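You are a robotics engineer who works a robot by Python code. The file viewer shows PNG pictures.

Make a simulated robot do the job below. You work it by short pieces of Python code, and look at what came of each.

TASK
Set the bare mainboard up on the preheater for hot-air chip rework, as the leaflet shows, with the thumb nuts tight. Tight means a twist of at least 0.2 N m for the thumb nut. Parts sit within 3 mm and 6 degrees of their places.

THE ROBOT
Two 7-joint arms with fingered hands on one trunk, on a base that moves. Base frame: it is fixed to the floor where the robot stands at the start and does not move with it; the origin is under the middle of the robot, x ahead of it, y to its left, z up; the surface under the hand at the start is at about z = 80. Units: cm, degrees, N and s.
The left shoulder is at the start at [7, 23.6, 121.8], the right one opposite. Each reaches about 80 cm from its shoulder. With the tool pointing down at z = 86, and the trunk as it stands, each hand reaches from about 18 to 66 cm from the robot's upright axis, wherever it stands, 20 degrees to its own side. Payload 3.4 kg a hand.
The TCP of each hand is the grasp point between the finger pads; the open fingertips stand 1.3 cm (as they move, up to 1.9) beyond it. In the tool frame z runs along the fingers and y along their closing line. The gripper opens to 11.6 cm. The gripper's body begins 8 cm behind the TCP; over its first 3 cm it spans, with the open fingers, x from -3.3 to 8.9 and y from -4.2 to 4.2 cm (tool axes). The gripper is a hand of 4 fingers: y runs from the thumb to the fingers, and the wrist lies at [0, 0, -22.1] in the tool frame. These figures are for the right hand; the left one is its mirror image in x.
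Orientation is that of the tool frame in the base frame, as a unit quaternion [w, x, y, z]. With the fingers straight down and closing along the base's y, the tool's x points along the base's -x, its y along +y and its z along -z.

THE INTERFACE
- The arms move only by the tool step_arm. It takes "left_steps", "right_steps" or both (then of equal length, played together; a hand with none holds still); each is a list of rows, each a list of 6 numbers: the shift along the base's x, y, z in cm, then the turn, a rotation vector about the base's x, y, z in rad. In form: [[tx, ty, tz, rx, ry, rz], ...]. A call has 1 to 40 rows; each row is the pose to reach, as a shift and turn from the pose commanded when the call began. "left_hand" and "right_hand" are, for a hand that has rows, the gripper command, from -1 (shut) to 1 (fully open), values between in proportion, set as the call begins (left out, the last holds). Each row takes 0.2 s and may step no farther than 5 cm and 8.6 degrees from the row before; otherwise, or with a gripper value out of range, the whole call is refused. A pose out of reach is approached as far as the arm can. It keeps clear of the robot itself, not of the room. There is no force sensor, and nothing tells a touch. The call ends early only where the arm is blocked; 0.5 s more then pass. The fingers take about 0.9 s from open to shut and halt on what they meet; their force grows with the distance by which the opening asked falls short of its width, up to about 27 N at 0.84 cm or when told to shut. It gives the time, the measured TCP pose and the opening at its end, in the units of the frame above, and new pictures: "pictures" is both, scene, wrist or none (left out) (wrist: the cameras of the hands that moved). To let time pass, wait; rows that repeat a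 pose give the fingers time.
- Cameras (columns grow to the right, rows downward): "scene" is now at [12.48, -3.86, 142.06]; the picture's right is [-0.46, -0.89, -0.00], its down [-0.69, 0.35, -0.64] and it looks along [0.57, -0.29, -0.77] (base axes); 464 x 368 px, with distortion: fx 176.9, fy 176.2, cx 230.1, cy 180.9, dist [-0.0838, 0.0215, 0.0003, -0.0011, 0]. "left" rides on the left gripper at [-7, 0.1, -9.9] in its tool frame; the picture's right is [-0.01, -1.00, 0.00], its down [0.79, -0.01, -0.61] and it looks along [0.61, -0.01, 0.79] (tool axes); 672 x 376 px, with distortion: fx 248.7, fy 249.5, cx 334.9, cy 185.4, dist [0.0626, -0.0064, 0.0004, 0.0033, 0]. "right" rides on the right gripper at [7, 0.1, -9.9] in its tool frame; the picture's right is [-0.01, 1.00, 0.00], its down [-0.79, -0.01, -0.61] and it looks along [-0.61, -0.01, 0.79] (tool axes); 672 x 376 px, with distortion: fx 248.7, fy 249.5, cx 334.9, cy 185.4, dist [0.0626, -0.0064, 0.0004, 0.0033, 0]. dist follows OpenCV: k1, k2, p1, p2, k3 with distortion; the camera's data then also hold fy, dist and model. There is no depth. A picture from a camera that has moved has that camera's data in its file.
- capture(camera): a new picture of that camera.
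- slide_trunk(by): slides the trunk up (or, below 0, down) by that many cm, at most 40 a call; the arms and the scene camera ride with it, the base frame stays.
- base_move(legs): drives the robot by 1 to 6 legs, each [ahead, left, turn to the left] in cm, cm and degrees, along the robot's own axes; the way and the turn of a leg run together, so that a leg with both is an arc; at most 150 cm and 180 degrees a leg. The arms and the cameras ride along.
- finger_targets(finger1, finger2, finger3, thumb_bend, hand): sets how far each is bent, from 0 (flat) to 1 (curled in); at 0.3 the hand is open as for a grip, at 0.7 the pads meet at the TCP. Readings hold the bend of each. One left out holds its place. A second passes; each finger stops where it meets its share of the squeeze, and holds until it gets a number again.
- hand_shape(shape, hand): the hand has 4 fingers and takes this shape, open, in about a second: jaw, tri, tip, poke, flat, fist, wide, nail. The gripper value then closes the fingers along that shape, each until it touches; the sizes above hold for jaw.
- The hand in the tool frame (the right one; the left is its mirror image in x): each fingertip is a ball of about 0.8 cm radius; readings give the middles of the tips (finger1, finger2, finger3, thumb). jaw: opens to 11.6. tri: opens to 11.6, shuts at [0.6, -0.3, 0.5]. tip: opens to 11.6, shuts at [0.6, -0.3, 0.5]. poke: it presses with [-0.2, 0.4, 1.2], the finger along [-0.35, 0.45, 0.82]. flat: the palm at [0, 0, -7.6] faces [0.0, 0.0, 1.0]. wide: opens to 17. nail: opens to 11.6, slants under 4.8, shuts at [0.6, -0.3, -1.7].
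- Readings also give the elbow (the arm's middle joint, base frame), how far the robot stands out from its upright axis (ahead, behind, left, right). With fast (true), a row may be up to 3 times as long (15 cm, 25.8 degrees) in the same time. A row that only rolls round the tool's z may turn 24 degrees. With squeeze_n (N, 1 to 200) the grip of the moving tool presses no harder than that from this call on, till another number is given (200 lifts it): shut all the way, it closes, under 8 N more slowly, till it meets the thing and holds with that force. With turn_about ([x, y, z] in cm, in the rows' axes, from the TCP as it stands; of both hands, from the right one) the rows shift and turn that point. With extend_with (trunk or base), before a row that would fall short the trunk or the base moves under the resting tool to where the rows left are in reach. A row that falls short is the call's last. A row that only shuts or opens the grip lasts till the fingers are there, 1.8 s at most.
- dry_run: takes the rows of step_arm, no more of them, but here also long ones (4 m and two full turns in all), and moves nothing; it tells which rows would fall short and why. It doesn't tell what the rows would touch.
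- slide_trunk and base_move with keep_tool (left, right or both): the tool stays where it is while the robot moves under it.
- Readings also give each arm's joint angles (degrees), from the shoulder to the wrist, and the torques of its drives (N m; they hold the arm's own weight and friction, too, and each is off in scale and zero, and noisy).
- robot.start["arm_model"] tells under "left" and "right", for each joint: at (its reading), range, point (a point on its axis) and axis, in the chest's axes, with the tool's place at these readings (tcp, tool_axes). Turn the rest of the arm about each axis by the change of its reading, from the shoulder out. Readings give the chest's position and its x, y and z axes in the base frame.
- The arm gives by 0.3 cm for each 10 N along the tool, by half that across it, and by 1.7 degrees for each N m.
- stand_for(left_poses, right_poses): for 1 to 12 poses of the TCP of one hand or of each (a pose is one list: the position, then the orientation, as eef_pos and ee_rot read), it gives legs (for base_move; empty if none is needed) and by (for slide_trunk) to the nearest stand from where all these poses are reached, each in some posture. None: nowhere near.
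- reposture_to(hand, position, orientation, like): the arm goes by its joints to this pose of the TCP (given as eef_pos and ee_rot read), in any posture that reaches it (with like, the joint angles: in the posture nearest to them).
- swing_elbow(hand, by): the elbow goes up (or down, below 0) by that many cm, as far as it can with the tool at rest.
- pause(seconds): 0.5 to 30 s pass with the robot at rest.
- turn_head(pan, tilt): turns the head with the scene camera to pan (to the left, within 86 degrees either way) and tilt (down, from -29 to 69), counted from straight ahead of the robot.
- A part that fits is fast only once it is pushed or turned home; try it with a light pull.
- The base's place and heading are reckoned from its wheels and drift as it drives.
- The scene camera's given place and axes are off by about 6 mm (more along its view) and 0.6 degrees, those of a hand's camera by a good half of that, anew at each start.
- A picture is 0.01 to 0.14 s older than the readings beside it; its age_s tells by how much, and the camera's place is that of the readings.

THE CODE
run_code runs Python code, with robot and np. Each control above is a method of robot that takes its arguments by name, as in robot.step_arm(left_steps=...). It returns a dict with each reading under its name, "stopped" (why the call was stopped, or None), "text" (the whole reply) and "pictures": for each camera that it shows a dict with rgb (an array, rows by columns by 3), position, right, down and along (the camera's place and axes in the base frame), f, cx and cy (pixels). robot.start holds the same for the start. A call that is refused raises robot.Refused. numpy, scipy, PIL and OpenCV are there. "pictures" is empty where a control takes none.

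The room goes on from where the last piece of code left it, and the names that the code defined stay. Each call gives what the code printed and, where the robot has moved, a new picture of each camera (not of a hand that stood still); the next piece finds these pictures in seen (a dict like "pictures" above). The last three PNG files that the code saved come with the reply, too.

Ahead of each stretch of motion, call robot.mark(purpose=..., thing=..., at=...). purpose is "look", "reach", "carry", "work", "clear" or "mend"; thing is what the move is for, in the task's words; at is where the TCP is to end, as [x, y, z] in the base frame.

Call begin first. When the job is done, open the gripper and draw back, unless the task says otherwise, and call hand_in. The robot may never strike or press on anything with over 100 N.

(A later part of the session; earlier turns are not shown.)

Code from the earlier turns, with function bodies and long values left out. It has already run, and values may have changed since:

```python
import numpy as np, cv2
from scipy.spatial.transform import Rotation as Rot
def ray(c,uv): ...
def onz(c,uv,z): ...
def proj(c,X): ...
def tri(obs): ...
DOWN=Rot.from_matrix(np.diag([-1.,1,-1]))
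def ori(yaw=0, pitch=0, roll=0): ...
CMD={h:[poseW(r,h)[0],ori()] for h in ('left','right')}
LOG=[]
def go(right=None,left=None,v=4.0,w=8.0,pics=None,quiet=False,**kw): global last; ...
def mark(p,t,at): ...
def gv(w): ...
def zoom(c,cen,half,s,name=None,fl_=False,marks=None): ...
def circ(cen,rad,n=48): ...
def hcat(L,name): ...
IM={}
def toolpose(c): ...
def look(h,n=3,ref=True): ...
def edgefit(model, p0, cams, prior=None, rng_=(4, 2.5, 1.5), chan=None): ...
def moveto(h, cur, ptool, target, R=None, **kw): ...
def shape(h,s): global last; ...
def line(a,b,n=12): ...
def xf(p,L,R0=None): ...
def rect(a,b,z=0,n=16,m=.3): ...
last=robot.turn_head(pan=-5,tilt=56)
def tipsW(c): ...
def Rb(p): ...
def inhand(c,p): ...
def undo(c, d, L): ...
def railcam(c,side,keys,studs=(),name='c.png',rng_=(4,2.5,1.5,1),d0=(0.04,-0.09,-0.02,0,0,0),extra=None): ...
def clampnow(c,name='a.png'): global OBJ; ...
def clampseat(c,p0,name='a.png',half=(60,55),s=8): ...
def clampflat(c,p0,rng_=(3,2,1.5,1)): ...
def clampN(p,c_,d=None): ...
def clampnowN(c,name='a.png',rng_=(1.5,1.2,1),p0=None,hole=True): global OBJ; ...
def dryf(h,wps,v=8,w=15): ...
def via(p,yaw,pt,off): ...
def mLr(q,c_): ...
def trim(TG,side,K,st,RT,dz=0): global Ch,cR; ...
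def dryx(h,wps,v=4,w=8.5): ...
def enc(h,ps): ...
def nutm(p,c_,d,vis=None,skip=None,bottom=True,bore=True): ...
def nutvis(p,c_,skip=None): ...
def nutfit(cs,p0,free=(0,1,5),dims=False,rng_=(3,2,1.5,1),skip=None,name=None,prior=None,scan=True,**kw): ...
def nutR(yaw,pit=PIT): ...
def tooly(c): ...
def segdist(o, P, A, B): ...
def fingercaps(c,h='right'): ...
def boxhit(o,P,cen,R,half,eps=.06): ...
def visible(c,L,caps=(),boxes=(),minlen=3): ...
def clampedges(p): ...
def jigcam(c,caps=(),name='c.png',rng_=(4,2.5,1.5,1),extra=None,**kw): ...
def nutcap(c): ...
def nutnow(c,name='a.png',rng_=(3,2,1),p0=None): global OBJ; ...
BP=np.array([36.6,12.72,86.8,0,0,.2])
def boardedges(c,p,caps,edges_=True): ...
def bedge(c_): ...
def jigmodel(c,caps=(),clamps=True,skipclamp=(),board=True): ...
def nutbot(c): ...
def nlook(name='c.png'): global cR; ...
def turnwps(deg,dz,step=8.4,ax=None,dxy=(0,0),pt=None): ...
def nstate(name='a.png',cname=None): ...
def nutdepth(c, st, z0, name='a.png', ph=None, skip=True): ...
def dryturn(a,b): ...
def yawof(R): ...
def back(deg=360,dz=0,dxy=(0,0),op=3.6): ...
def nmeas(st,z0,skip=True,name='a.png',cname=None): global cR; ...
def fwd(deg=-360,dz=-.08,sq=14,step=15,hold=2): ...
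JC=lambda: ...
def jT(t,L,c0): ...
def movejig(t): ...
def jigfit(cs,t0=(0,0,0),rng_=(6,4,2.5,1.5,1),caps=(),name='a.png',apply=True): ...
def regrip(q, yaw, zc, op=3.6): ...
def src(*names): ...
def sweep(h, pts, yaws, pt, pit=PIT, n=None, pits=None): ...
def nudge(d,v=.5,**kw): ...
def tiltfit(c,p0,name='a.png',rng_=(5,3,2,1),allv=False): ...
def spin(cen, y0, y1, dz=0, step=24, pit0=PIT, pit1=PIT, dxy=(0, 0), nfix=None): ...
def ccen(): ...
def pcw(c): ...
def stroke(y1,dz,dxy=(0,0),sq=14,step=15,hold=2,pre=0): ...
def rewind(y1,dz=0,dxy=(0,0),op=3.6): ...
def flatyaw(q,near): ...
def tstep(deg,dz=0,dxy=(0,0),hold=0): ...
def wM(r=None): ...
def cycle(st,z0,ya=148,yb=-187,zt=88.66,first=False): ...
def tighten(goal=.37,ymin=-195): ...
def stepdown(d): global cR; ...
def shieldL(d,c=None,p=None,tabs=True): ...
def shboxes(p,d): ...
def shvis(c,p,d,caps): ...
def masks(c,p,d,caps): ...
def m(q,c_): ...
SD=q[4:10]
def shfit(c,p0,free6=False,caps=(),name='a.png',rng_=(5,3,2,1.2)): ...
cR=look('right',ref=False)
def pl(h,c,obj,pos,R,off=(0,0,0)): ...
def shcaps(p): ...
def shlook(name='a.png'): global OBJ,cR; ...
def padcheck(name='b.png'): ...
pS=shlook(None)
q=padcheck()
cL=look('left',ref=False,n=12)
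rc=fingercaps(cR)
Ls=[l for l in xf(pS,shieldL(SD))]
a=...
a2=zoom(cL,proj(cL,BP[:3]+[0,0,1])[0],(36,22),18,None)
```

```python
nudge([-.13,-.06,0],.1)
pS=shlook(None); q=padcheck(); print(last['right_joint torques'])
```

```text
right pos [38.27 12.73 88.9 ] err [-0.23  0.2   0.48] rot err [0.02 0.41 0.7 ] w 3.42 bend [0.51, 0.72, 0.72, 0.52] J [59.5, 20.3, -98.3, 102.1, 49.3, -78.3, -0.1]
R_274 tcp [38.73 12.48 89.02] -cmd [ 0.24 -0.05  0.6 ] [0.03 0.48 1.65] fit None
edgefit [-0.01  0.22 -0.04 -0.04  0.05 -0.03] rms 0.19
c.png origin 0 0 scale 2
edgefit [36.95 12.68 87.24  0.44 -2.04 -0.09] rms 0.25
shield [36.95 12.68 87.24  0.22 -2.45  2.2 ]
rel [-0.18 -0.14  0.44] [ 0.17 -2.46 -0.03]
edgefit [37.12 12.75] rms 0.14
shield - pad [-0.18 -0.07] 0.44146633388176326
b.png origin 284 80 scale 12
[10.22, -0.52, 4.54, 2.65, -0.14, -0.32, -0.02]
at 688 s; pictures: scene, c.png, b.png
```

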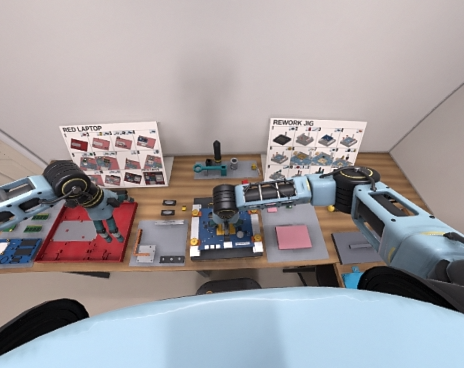

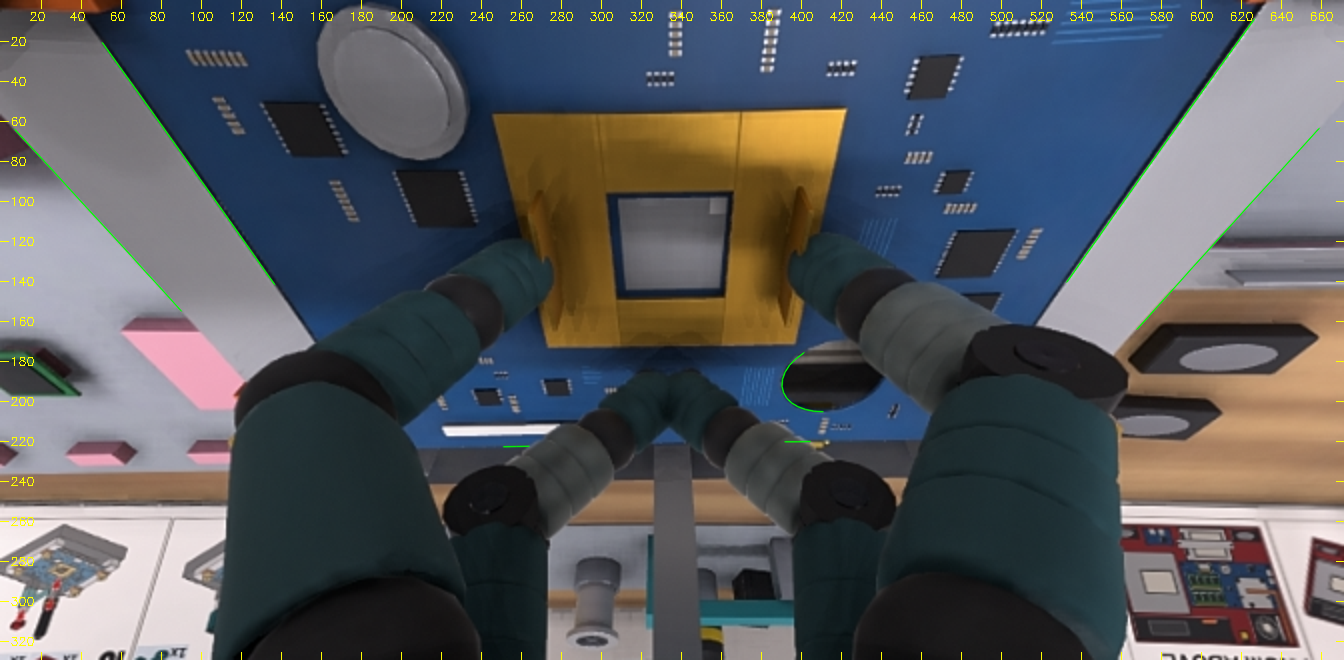

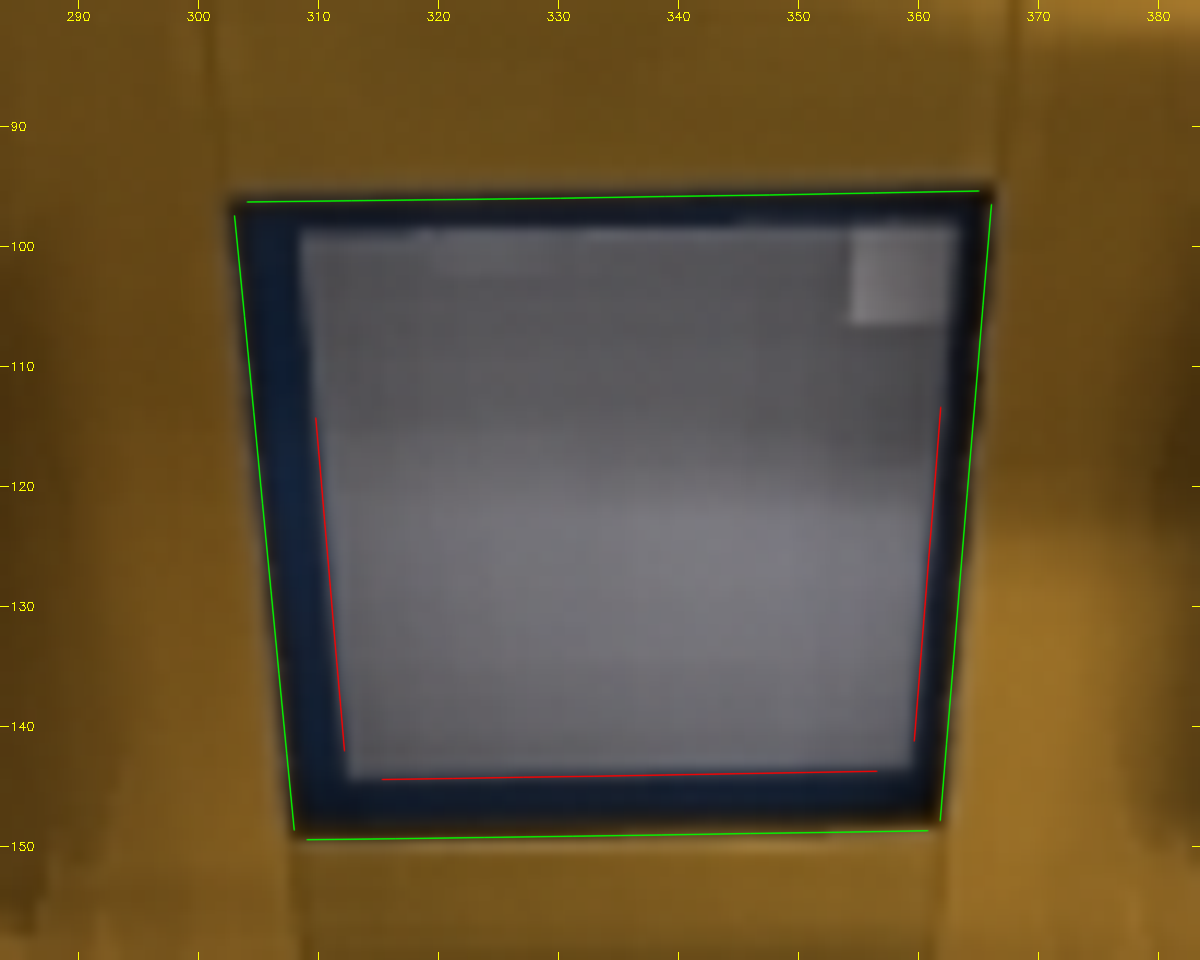

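```python
nudge([.1,.05,-.33],.17)
pS=shlook(None); q=padcheck(); print(last['right_joint torques'])
```

```text
right pos [38.46 12.65 88.73] err [-0.13  0.07  0.64] rot err [-0.09  0.51  0.58] w 3.41 bend [0.51, 0.72, 0.72, 0.52] J [59.3, 20.1, -98.3, 101.4, 49.4, -78.0, -0.5]
R_275 tcp [38.81 12.53 88.85] -cmd [ 0.22 -0.05  0.76] [-0.06  0.48  1.54] fit None
edgefit [-0.01  0.14 -0.1  -0.06  0.08  0.03] rms 0.2
c.png origin 0 0 scale 2
edgefit [36.97 12.66 87.08  0.2   2.13  0.05] rms 0.32
shield [36.97 12.66 87.08  0.35 -0.28  2.2 ]
rel [-0.15 -0.16  0.28] [ 0.34 -0.29 -0.02]
edgefit [37.14 12.74] rms 0.15
shield - pad [-0.17 -0.08] 0.27653170648291336
b.png origin 284 80 scale 12
[9.14, -0.72, 3.7, 1.33, -0.13, -0.27, -0.04]
at 689 s; pictures: scene, c.png, b.png
```

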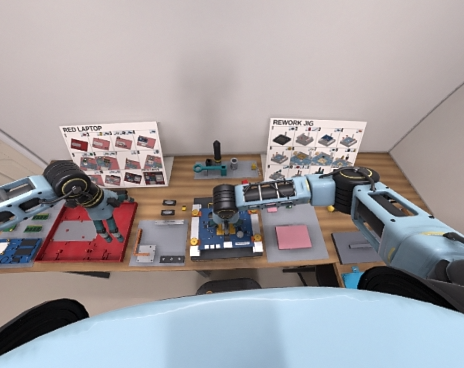

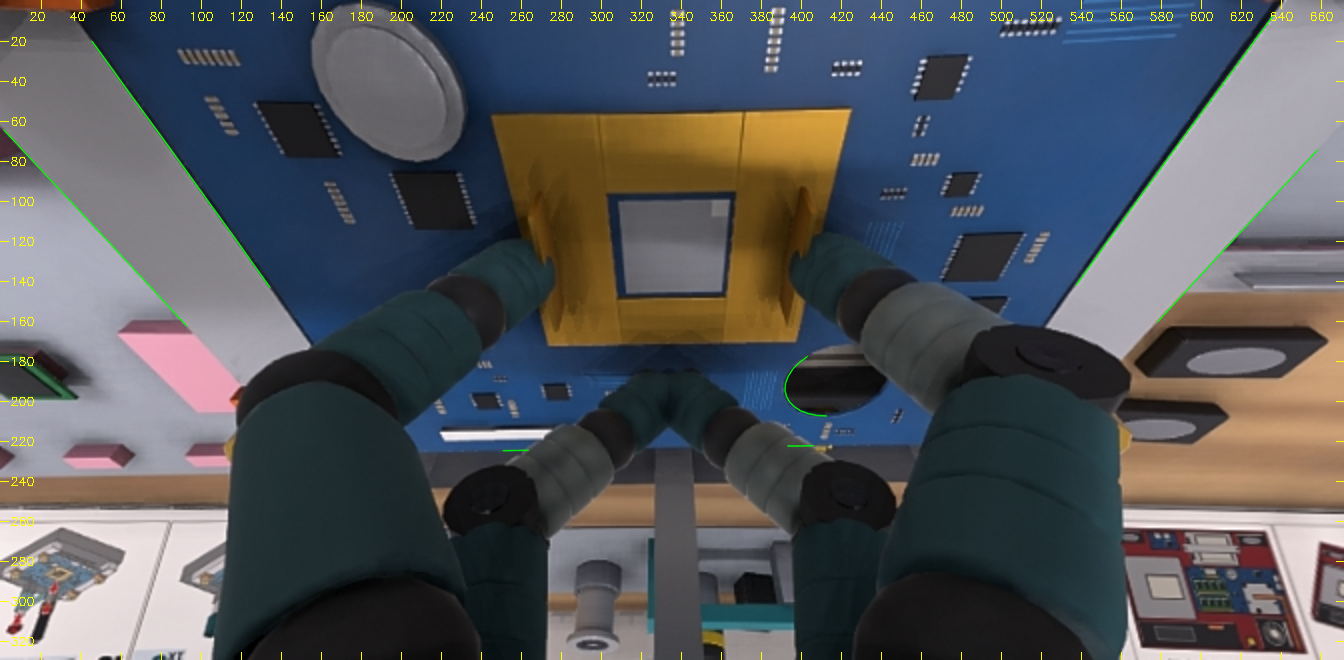

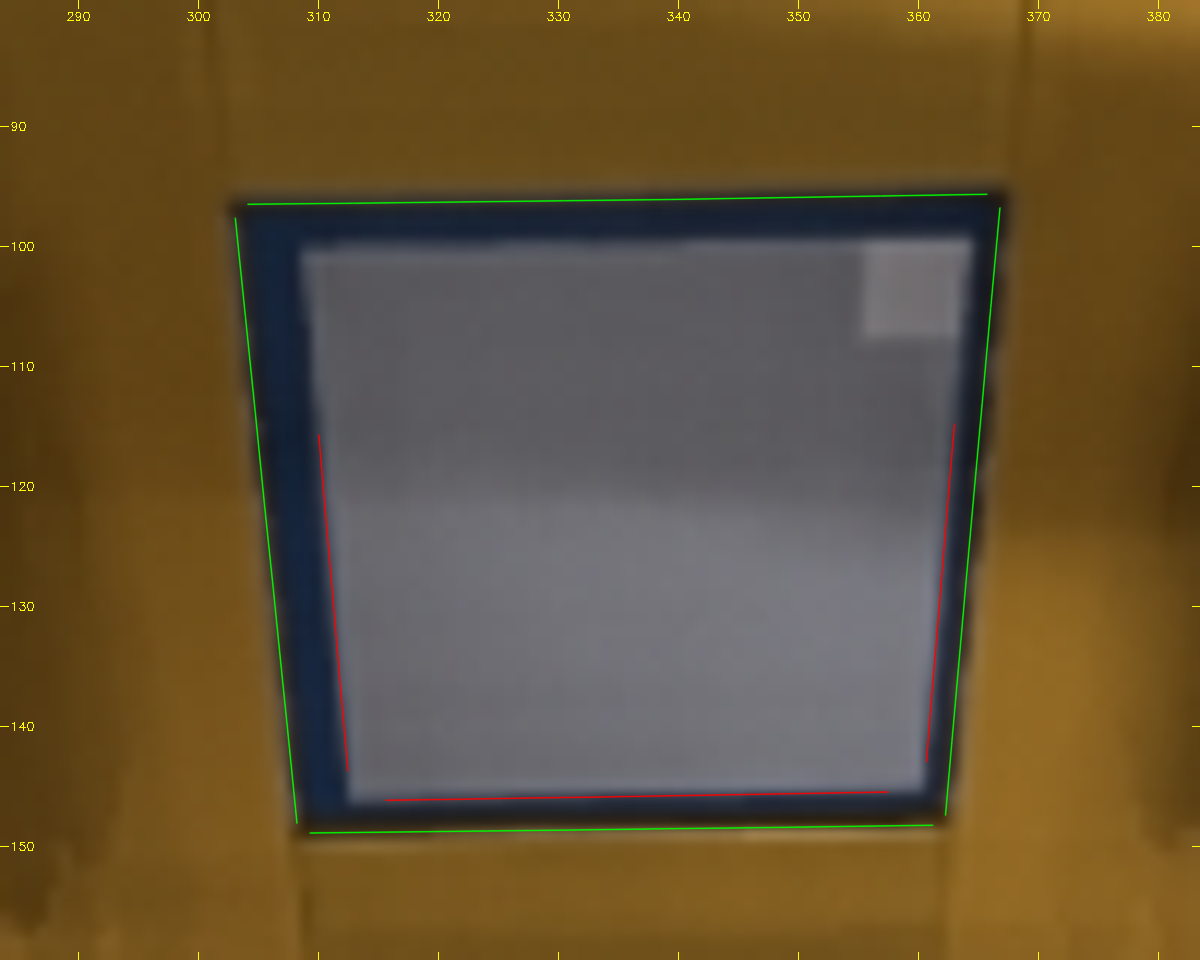

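```python
mark('clear','shield',BP[:3]+[0,0,4.5])
p0_,R0_c=CMD['right']
go(right=[(p0_+[0,0,.08],R0_c,99)]*3+[(p0_+[0,0,3.5],R0_c,1.75)],right_hand=gv(7.0),squeeze_n=200)
cR=look('right',ref=False); cR['tips']=last['right_fingertips']
jigcam(cR,shcaps(np.r_[BP[:2],86.9,BP[3:]]),name=None); pS=shfit(cR,np.r_[BP[:2]-[.1,.1],86.95,BP[3:]],True,name='c.png'); q=padcheck(None)
CH0=np.array([47.8,-15.15,81.3])
hcat([zoom(IM[n],proj(IM[n],CH0)[0],(55,45),6) for n in ('R_267','R_244')],'a.png')
hcat([zoom(IM[n],proj(IM[n],CH0)[0],(55,45),6)[::-1,::-1] for n in ('R_124','R_217')],'b.png')
```

```text
right pos [38.16 12.77 92.11] err [-0.43  0.19  0.52] rot err [-0.07  0.4   0.47] w 7.0 bend [0.46, 0.46, 0.46, 0.46] J [61.7, 21.0, -95.8, 106.0, 51.8, -82.1, 0.4]
R_276 tcp [38.74 12.67 92.03] -cmd [0.15 0.09 0.44] [0.02 0.33 1.58] fit None
edgefit [-0.02  0.12  0.03 -0.02  0.09  0.05] rms 0.18
edgefit [36.96 12.65 87.1   1.31 -0.71  0.21] rms 0.35
shield [36.96 12.65 87.1   1.3  -0.73  2.44]
c.png origin 184 30 scale 4
edgefit [37.11 12.74] rms 0.14
shield - pad [-0.15 -0.09] 0.2955269464387271
at 692 s; pictures: scene, right, c.png, a.png, b.png
```

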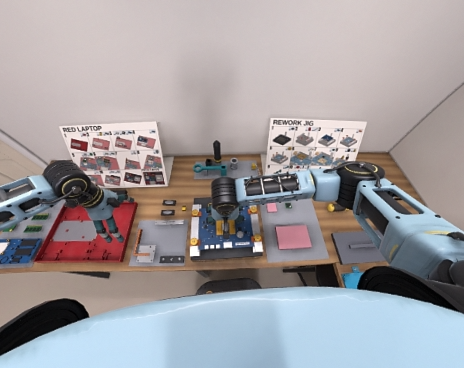

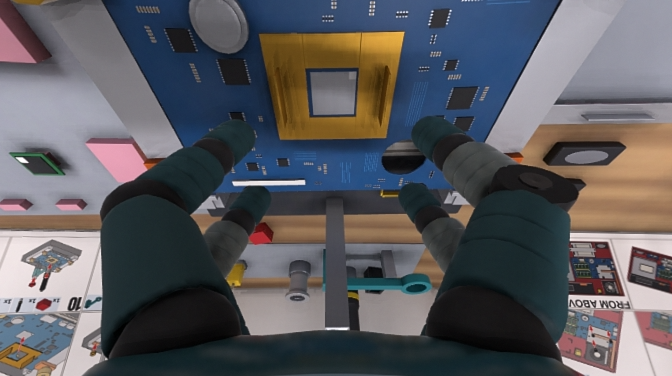

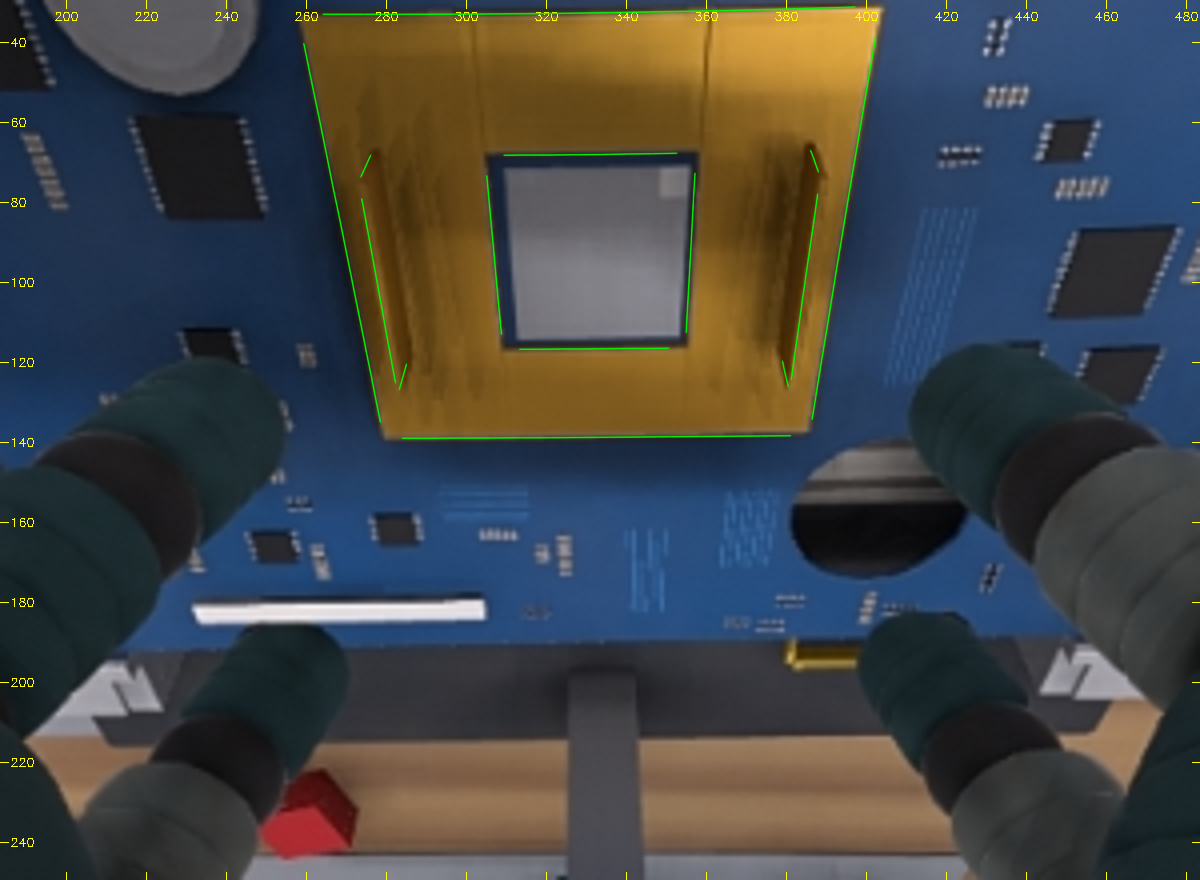

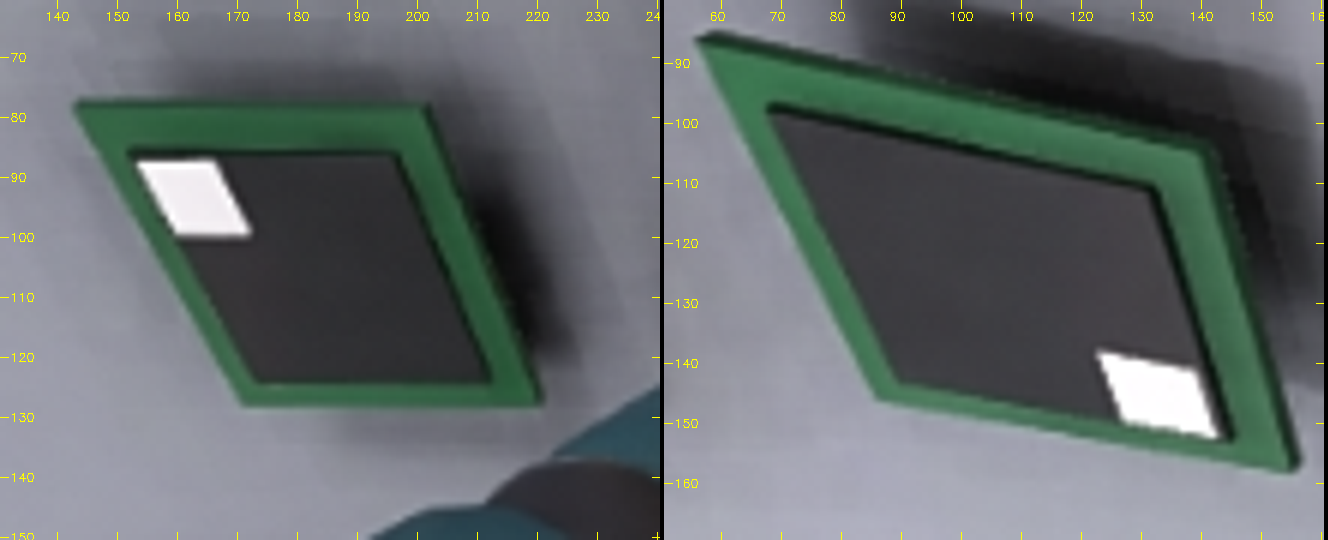

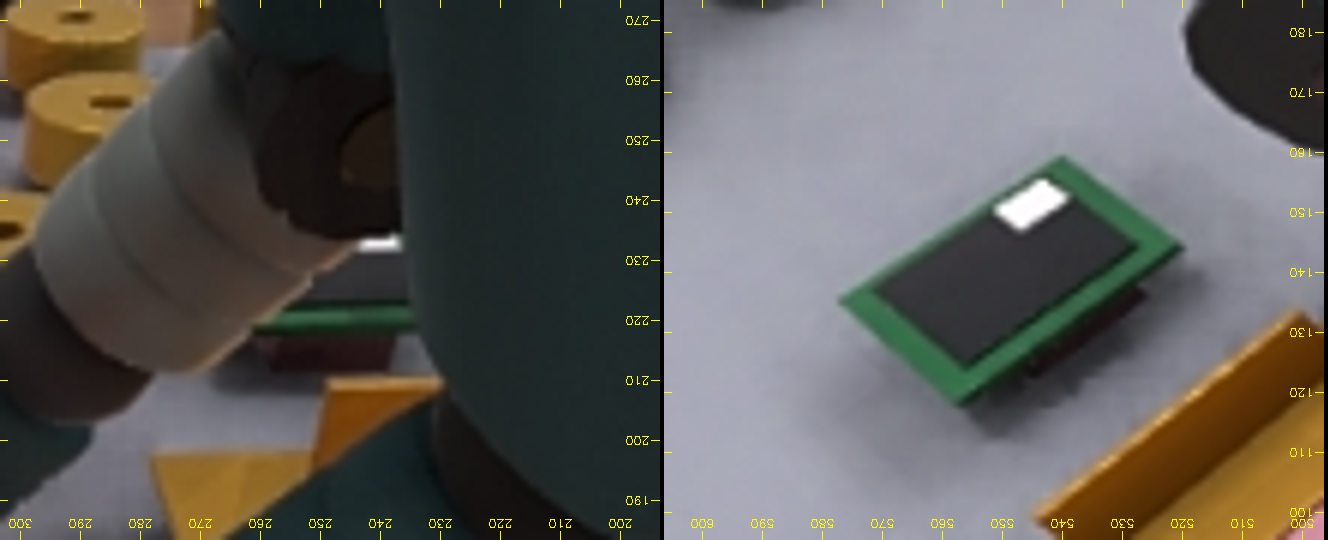

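```python
cL=look('left',ref=False,n=12); cL['tips']=last['left_fingertips']; rc=fingercaps(cR)
jigcam(cL,shcaps(pS)+rc,name=None)
MK={cR['name']:masks(cR,pS,SD,rc),cL['name']:masks(cL,pS,SD,rc+fingercaps(cL,'left'))}
def m(q,c_):
    p=np.array([q[0],q[1],q[2],0,0,q[3]]); return [l[k] for l,k in zip(xf(p,shieldL(SD*q[4])),MK[c_['name']]) if k.any()]
q=edgefit(m,np.r_[pS[:2],86.95,pS[5],1],[cR,cL],rng_=(2.5,1.5,1)); SHB=np.array([q[0],q[1],q[2],0,0,q[3]]); print(q[4],SHB)
a=zoom(cL,proj(cL,BP[:3]+[0,0,.5])[0],(36,22),18,None,marks=[(proj(cL,l),(0,255,0),'l') for l in m(q,cL)]); hcat([a[::-1,::-1]],'a.png')
def chipL(d):
    a,b,h=d
    mk=[line([-b+.68,-b+.15,h],[-b+.68,-b+.6,h],4),line([-b+.15,-b+.68,h],[-b+.6,-b+.68,h],4)]
    return rect(a,a,0,10,.2)+rect(b,b,h,8,.2)+mk
cs=[IM[n] for n in ('R_267','R_264','R_244','R_242','R_217','R_215')]
print(onz(IM['R_267'],np.array([[142.5,78],[202,78.5],[220.5,128],[171,128]]),81.2))
def m(q,c_):
    i=[x['name'] for x in cs].index(c_['name']); return undo(c_,np.r_[q[7+3*i:10+3*i],0,0,0],xf(np.array([q[0],q[1],q[2],0,0,q[3]]),chipL(q[4:7])[:8]))
q=edgefit(m,np.r_[47.75,-15.1,81.2,0,1.25,.97,.1,np.zeros(18)],cs,prior=np.r_[1,1,1,10,.3,.3,.1,[.12]*18],rng_=(4,2.5,1.5,1))
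CHP=np.array([q[0],q[1],q[2],0,0,q[3]]); CD=q[4:7]
hcat([zoom(c,proj(c,CH0)[0],(55,45),4,None,marks=[(proj(c,l),(0,255,0),'l') for l in m(q,c)]) for c in (cs[0],cs[2],cs[4])],'b.png')
```

```text
L_277 tcp [35.72 45.8  99.57] -cmd [-0.69 -0.01 -0.43] [-0.41 -0.23  1.43] fit None
edgefit [ 0.03  0.22 -0.03  0.1  -0.01  0.18] rms 0.3
edgefit [37.06 12.67 86.87  2.2   1.02] rms 0.33
1.0193741433111252 [37.06 12.67 86.87  0.    0.    2.2 ]
[[ 46.49 -16.58  81.2 ]
 [ 46.45 -13.85  81.2 ]
 [ 49.13 -13.89  81.2 ]
 [ 49.16 -16.56  81.2 ]]
edgefit [ 47.74 -15.11  81.2    0.5    1.35   1.05   0.11   0.     0.04  -0.11  -0.07   0.01  -0.09   0.08   0.1    0.08   0.03  -0.04  -0.01   0.03  -0.02   0.09
  -0.07  -0.08   0.05] rms 0.33
at 692 s; pictures: a.png, b.png
```

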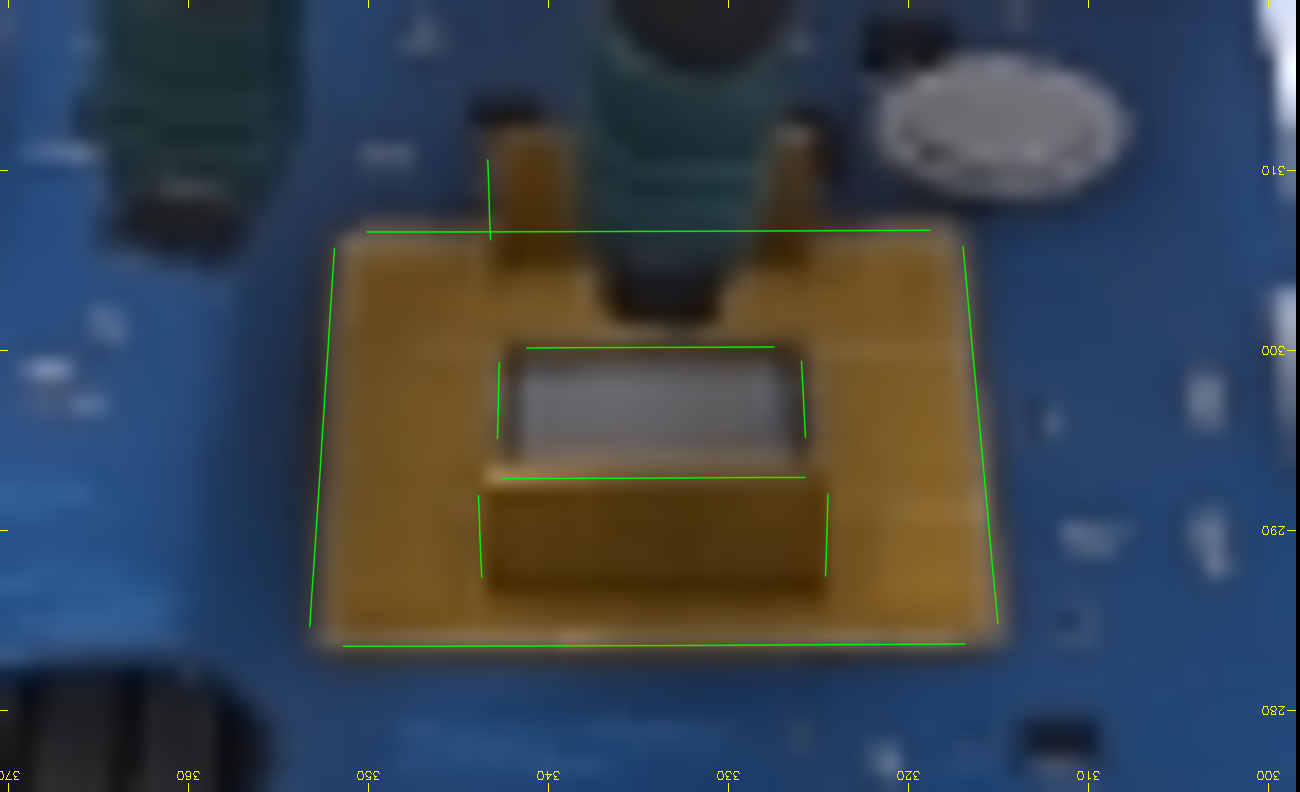

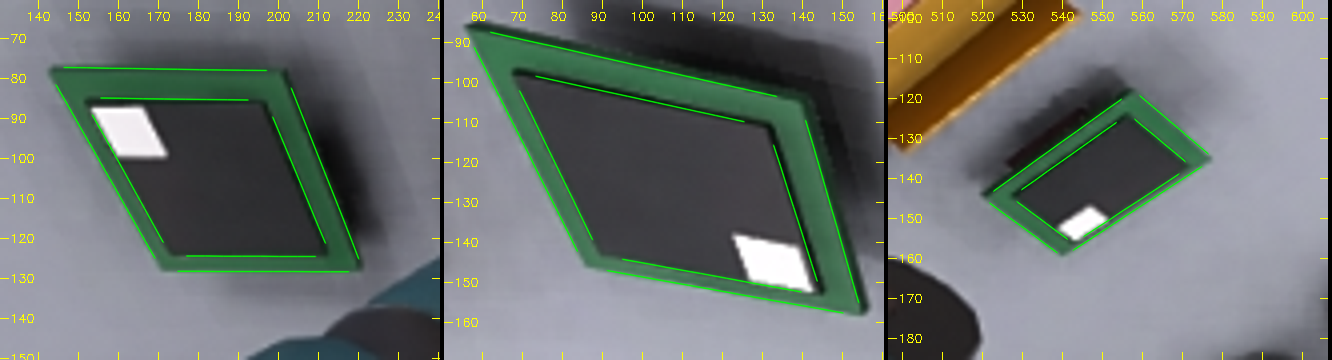

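```python
SD=SD*1.019
mark('reach','chip',CHP[:3]+[0,0,-.6])
shape('right','nail')
PNC=np.array([2.15,0,-1.78]); R=ori(.5-1.3,2)
H=CHP[:3]+[0,0,3.3]-[.6,.1,.65]
wp=[(np.array([43,-3,93.5])-R.apply(PNC),ori(0,4)),(H+[-.5,1,2.5]-R.apply(PNC),R),(H-R.apply(PNC),R)]
print(CMD['right'][0]+CMD['right'][1].apply(PNC))
go(right=wp,v=3.6,right_hand=gv(3.6))
cR=look('right',ref=False,n=8); cR['tips']=last['right_fingertips']; print(last['right_fingertips'],tipsW(cR))
zoom(cR,(334,170),(90,90),6,'a.png');
```

```text
[[1.83, 6.45, 0.49], [-1.88, 6.52, 0.46], [-1.96, -6.49, 0.55], [1.91, -6.63, 0.45]] 11.57
[36.21 12.53 93.04]
right pos [ 49.21 -14.87  82.61] err [-0.14  0.36  0.46] rot err [-0.09  0.27  0.72] w 3.47 bend [0.62, 0.61, 0.61, 0.48] J [58.3, 49.4, -94.9, 81.7, 70.1, -57.7, -48.1]
R_278 tcp [ 50.06 -14.77  82.72] -cmd [0.71 0.47 0.57] [-0.17  0.35  1.54] fit None
[[1.95, 2.5, -1.68], [-1.87, 2.49, -1.72], [-1.85, -2.53, -1.69], [1.87, -2.51, -1.65]] [[ 48.03 -12.29  84.34]
 [ 51.85 -12.25  84.49]
 [ 51.9  -17.27  84.47]
 [ 48.18 -17.3   84.33]]
a.png origin 244 80 scale 6
at 696 s; pictures: scene, right, a.png
```

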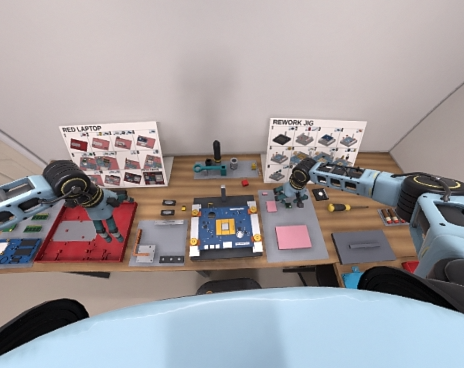

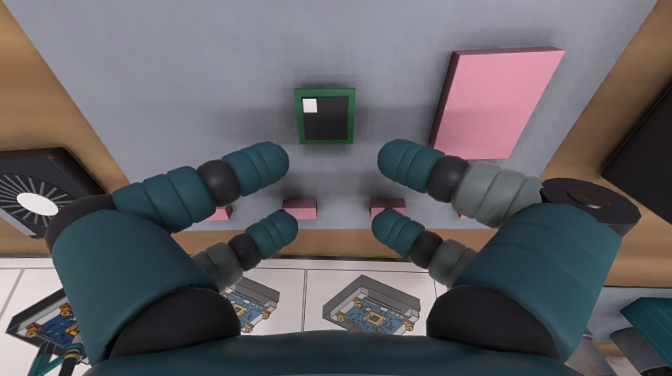

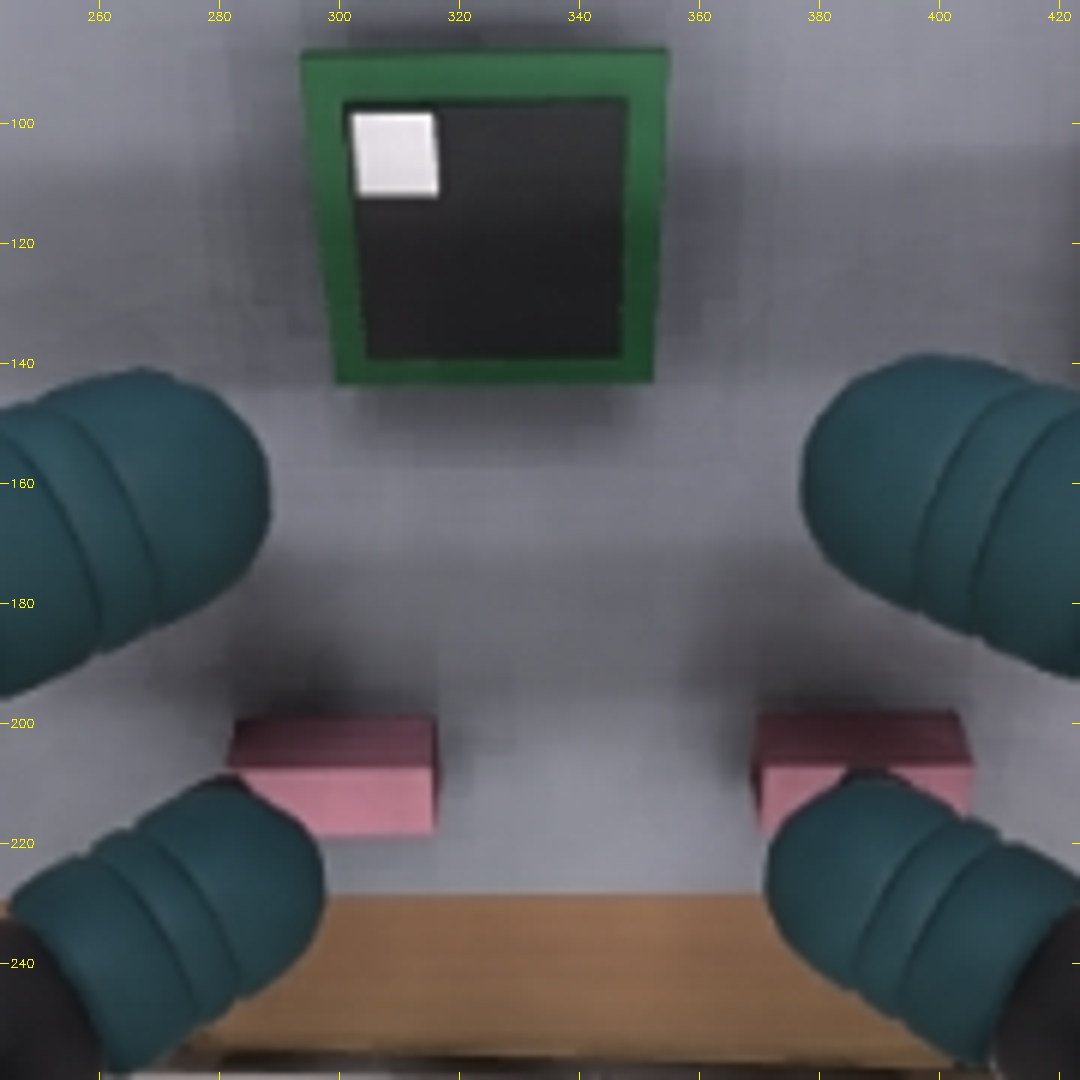

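```python
pt,Rt=toolpose(cR); o=Rt.inv().apply(cR['position']-pt)
D=Rt.inv().apply(ray(cR,np.array([[281.5,208.5],[284,210],[277,210],[389,207.5],[384,208.5],[394,209]])))
for hw in (.3,.4,.5):
    print(hw,(o+D*((-1.87+hw-o[0])/D[:,0])[:,None]).round(2).tolist())
def chfit(c,p0,free6=False,name='a.png',rng_=(5,3,2,1.2),caps=None,cen=(334,150),zprior=1):
    o=np.array(c['position']); caps=[(t,t,.92) for t in tipsW(c)] if caps is None else caps; R0=Rb(p0); mk=[]
    for l in xf(p0,chipL(CD)[:8]):
        ok=np.ones(len(l),bool)
        for A,B,r in caps: ok&=segdist(o,l,A,B+[0,0,1e-3])>r
        mk.append(ok if ok.sum()>=3 else ok&False)
    full=lambda q: np.r_[q[:3],np.degrees((Rot.from_rotvec(np.radians(q[3:]))*R0).as_rotvec())]
    m=lambda q,c_: [l[k] for l,k in zip(xf(full(q),chipL(CD)[:8]),mk) if k.any()]
    q=edgefit(m,np.r_[p0[:3],0,0,0],[c],prior=[1,1,zprior]+([10,10,10] if free6 else [.05,.05,10]),rng_=rng_); p=full(q); print('chip',p)
    if name: zoom(c,cen,(70,65),7,name,marks=[(proj(c,l),(0,255,0),'l') for l in m(q,c)])
    return p
p0=CHP.copy(); p0[:3]=onz(cR,np.array([[325.3,117]]),81.2)[0]
pC=chfit(cR,p0,cen=(334,130))
print(tri([(IM['R_124'],np.array([[245.,219.5]])),(IM['R_122'],np.array([[245.,195.5]]))]))
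cL=look('left',ref=False,n=8); a=zoom(cL,proj(cL,CHP[:3]+[0,0,2])[0],(36,22),18,None); hcat([a[::-1,::-1]],'b.png')
```

```text
0.3 [[-1.57, -2.69, -0.48], [-1.57, -2.55, -0.59], [-1.57, -2.9, -0.59], [-1.57, 2.71, -0.52], [-1.57, 2.45, -0.59], [-1.57, 2.94, -0.63]]
0.4 [[-1.47, -2.66, -0.59], [-1.47, -2.52, -0.7], [-1.47, -2.86, -0.69], [-1.47, 2.68, -0.63], [-1.47, 2.42, -0.7], [-1.47, 2.9, -0.74]]
0.5 [[-1.37, -2.63, -0.7], [-1.37, -2.49, -0.81], [-1.37, -2.83, -0.8], [-1.37, 2.65, -0.74], [-1.37, 2.39, -0.8], [-1.37, 2.87, -0.85]]
edgefit [ 47.79 -15.2   81.18  -0.    -0.    -0.02] rms 0.32
chip [ 47.79 -15.2   81.18  -0.    -0.     0.49]
a.png origin 264 65 scale 7
(array([ 47.66, -13.58,  81.37]), [0.31, 0.31])
L_279 tcp [35.92 45.74 99.51] -cmd [-0.49 -0.07 -0.49] [-0.28 -0.25  1.44] fit None
at 696 s; pictures: a.png, b.png
```

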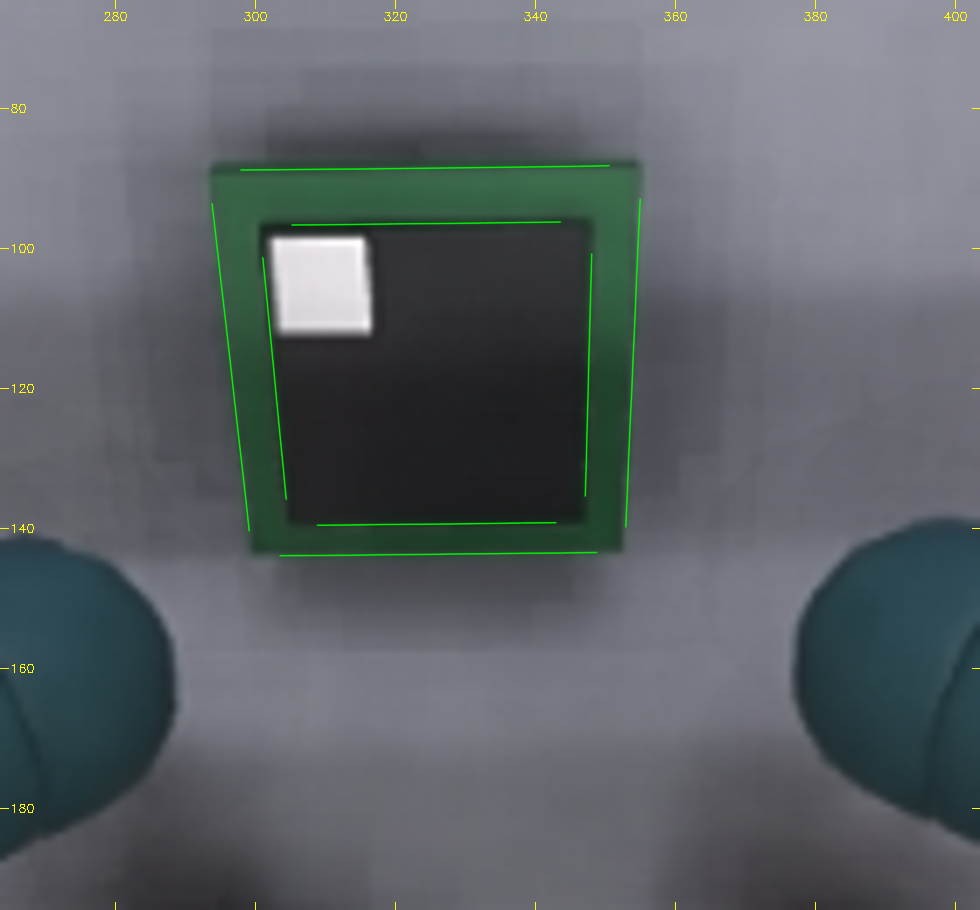

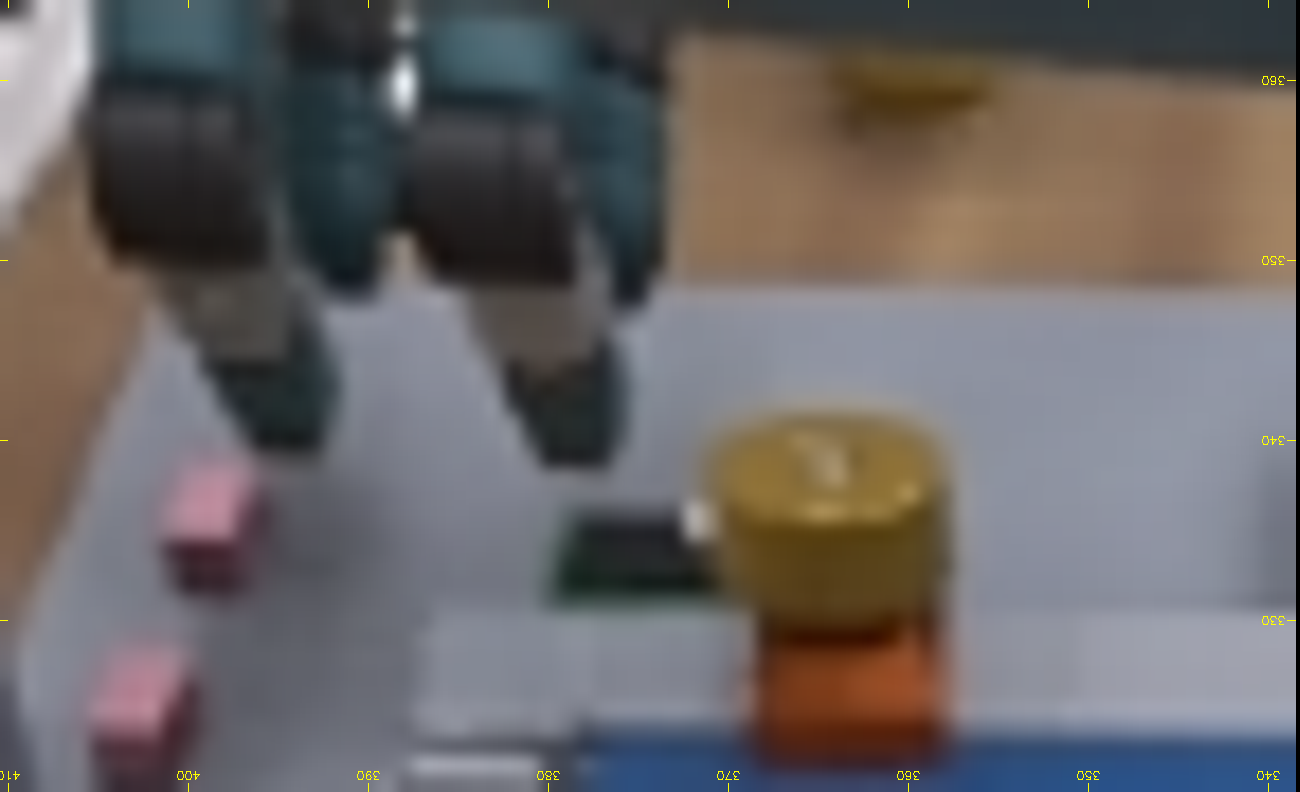

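```python
PCH=np.array([2.15,0,-.93]); R=ori(pC[5],2)
tg=moveto('right',cR,PCH,pC[:3]+[0,0,.25],R); mid=moveto('right',cR,PCH,pC[:3]+[0,0,1.2],R)
go(right=[(*mid,.6),(*tg,.5)],right_hand=gv(2.3))
cR=look('right',ref=False,n=6); cR['tips']=last['right_fingertips']; print(last['right_fingertips'])
pC=chfit(cR,pC); o=inhand(cR,pC); print(o[0],np.degrees((o[1]*DOWN.inv()).as_rotvec()))
```

```text
right pos [ 49.13 -15.38  80.57] err [-0.13  0.26  0.56] rot err [-0.26  0.73  0.28] w 2.26 bend [0.67, 0.67, 0.67, 0.48] J [56.1, 47.4, -95.0, 77.2, 70.3, -55.1, -49.6]
R_280 tcp [ 49.93 -15.41  80.57] -cmd [0.67 0.23 0.56] [-0.27  0.74  1.29] fit None
[[1.95, 1.87, -1.72], [-1.91, 1.93, -1.75], [-1.84, -1.92, -1.76], [1.84, -2.0, -1.72]]
edgefit [ 47.7  -15.31  81.17  -0.    -0.     0.16] rms 0.36
chip [ 47.7  -15.31  81.17  -0.    -0.     0.64]
a.png origin 264 85 scale 7
[ 2.2   0.11 -0.67] [-0.1   1.6  -0.41]
at 697 s; pictures: scene, right, a.png
```

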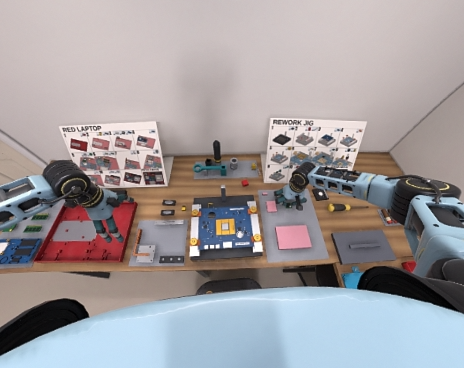

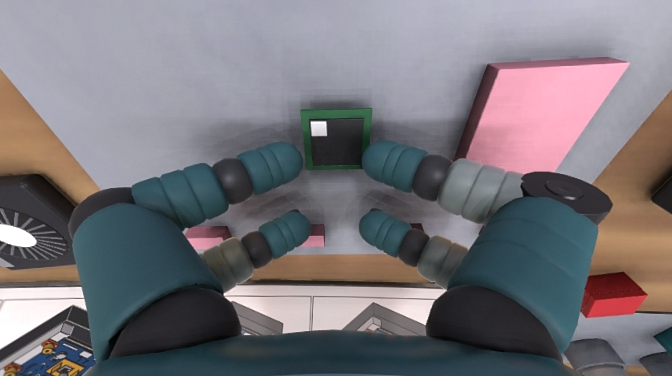

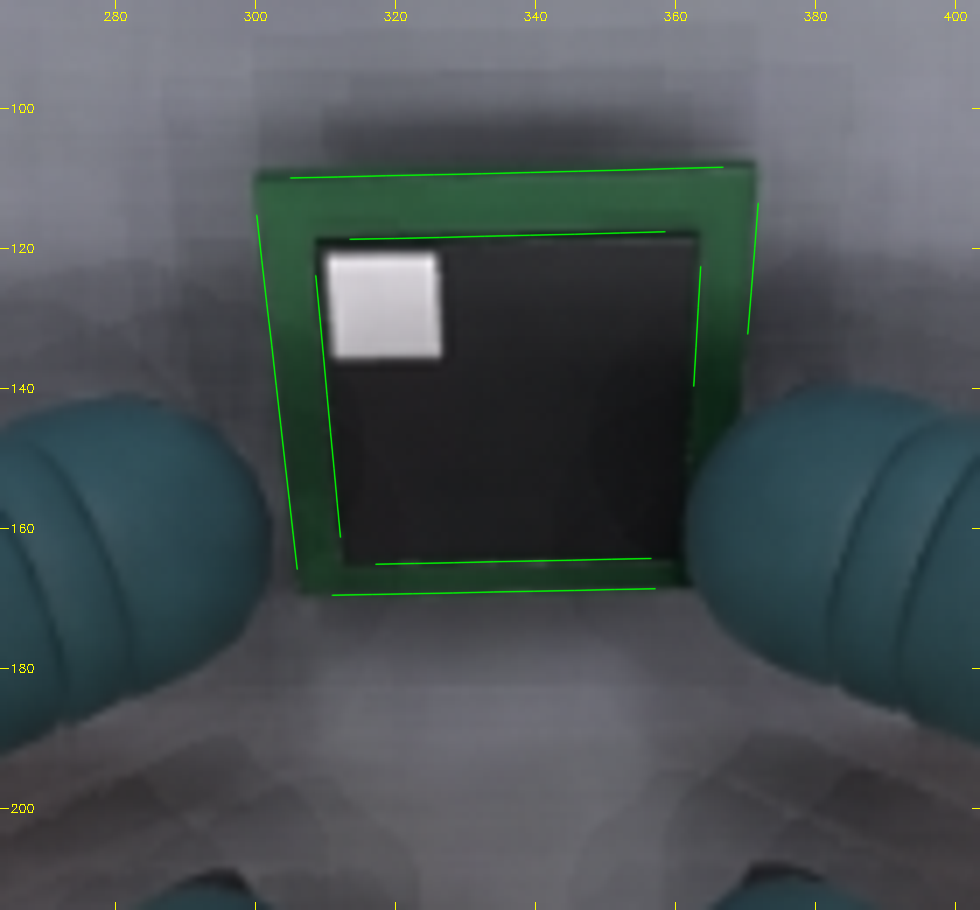

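```python
nudge([0,.14,-.3],.2)
cR=look('right',ref=False,n=6); cR['tips']=last['right_fingertips']
pC=chfit(cR,pC); o=inhand(cR,pC); print(o[0])
```

```text
right pos [ 49.08 -15.32  80.48] err [-0.18  0.19  0.77] rot err [-0.26  0.73  0.28] w 2.26 bend [0.67, 0.67, 0.67, 0.48] J [55.8, 47.0, -95.0, 76.6, 70.2, -54.9, -49.6]
R_281 tcp [ 49.97 -15.15  80.26] -cmd [0.71 0.36 0.55] [-0.28  0.73  1.34] fit None
edgefit [ 47.73 -15.14  81.15  -0.    -0.     0.4 ] rms 0.4
chip [ 47.73 -15.14  81.15  -0.    -0.     1.04]
a.png origin 264 85 scale 7
[ 2.21  0.01 -0.95]
at 698 s; pictures: scene, a.png
```

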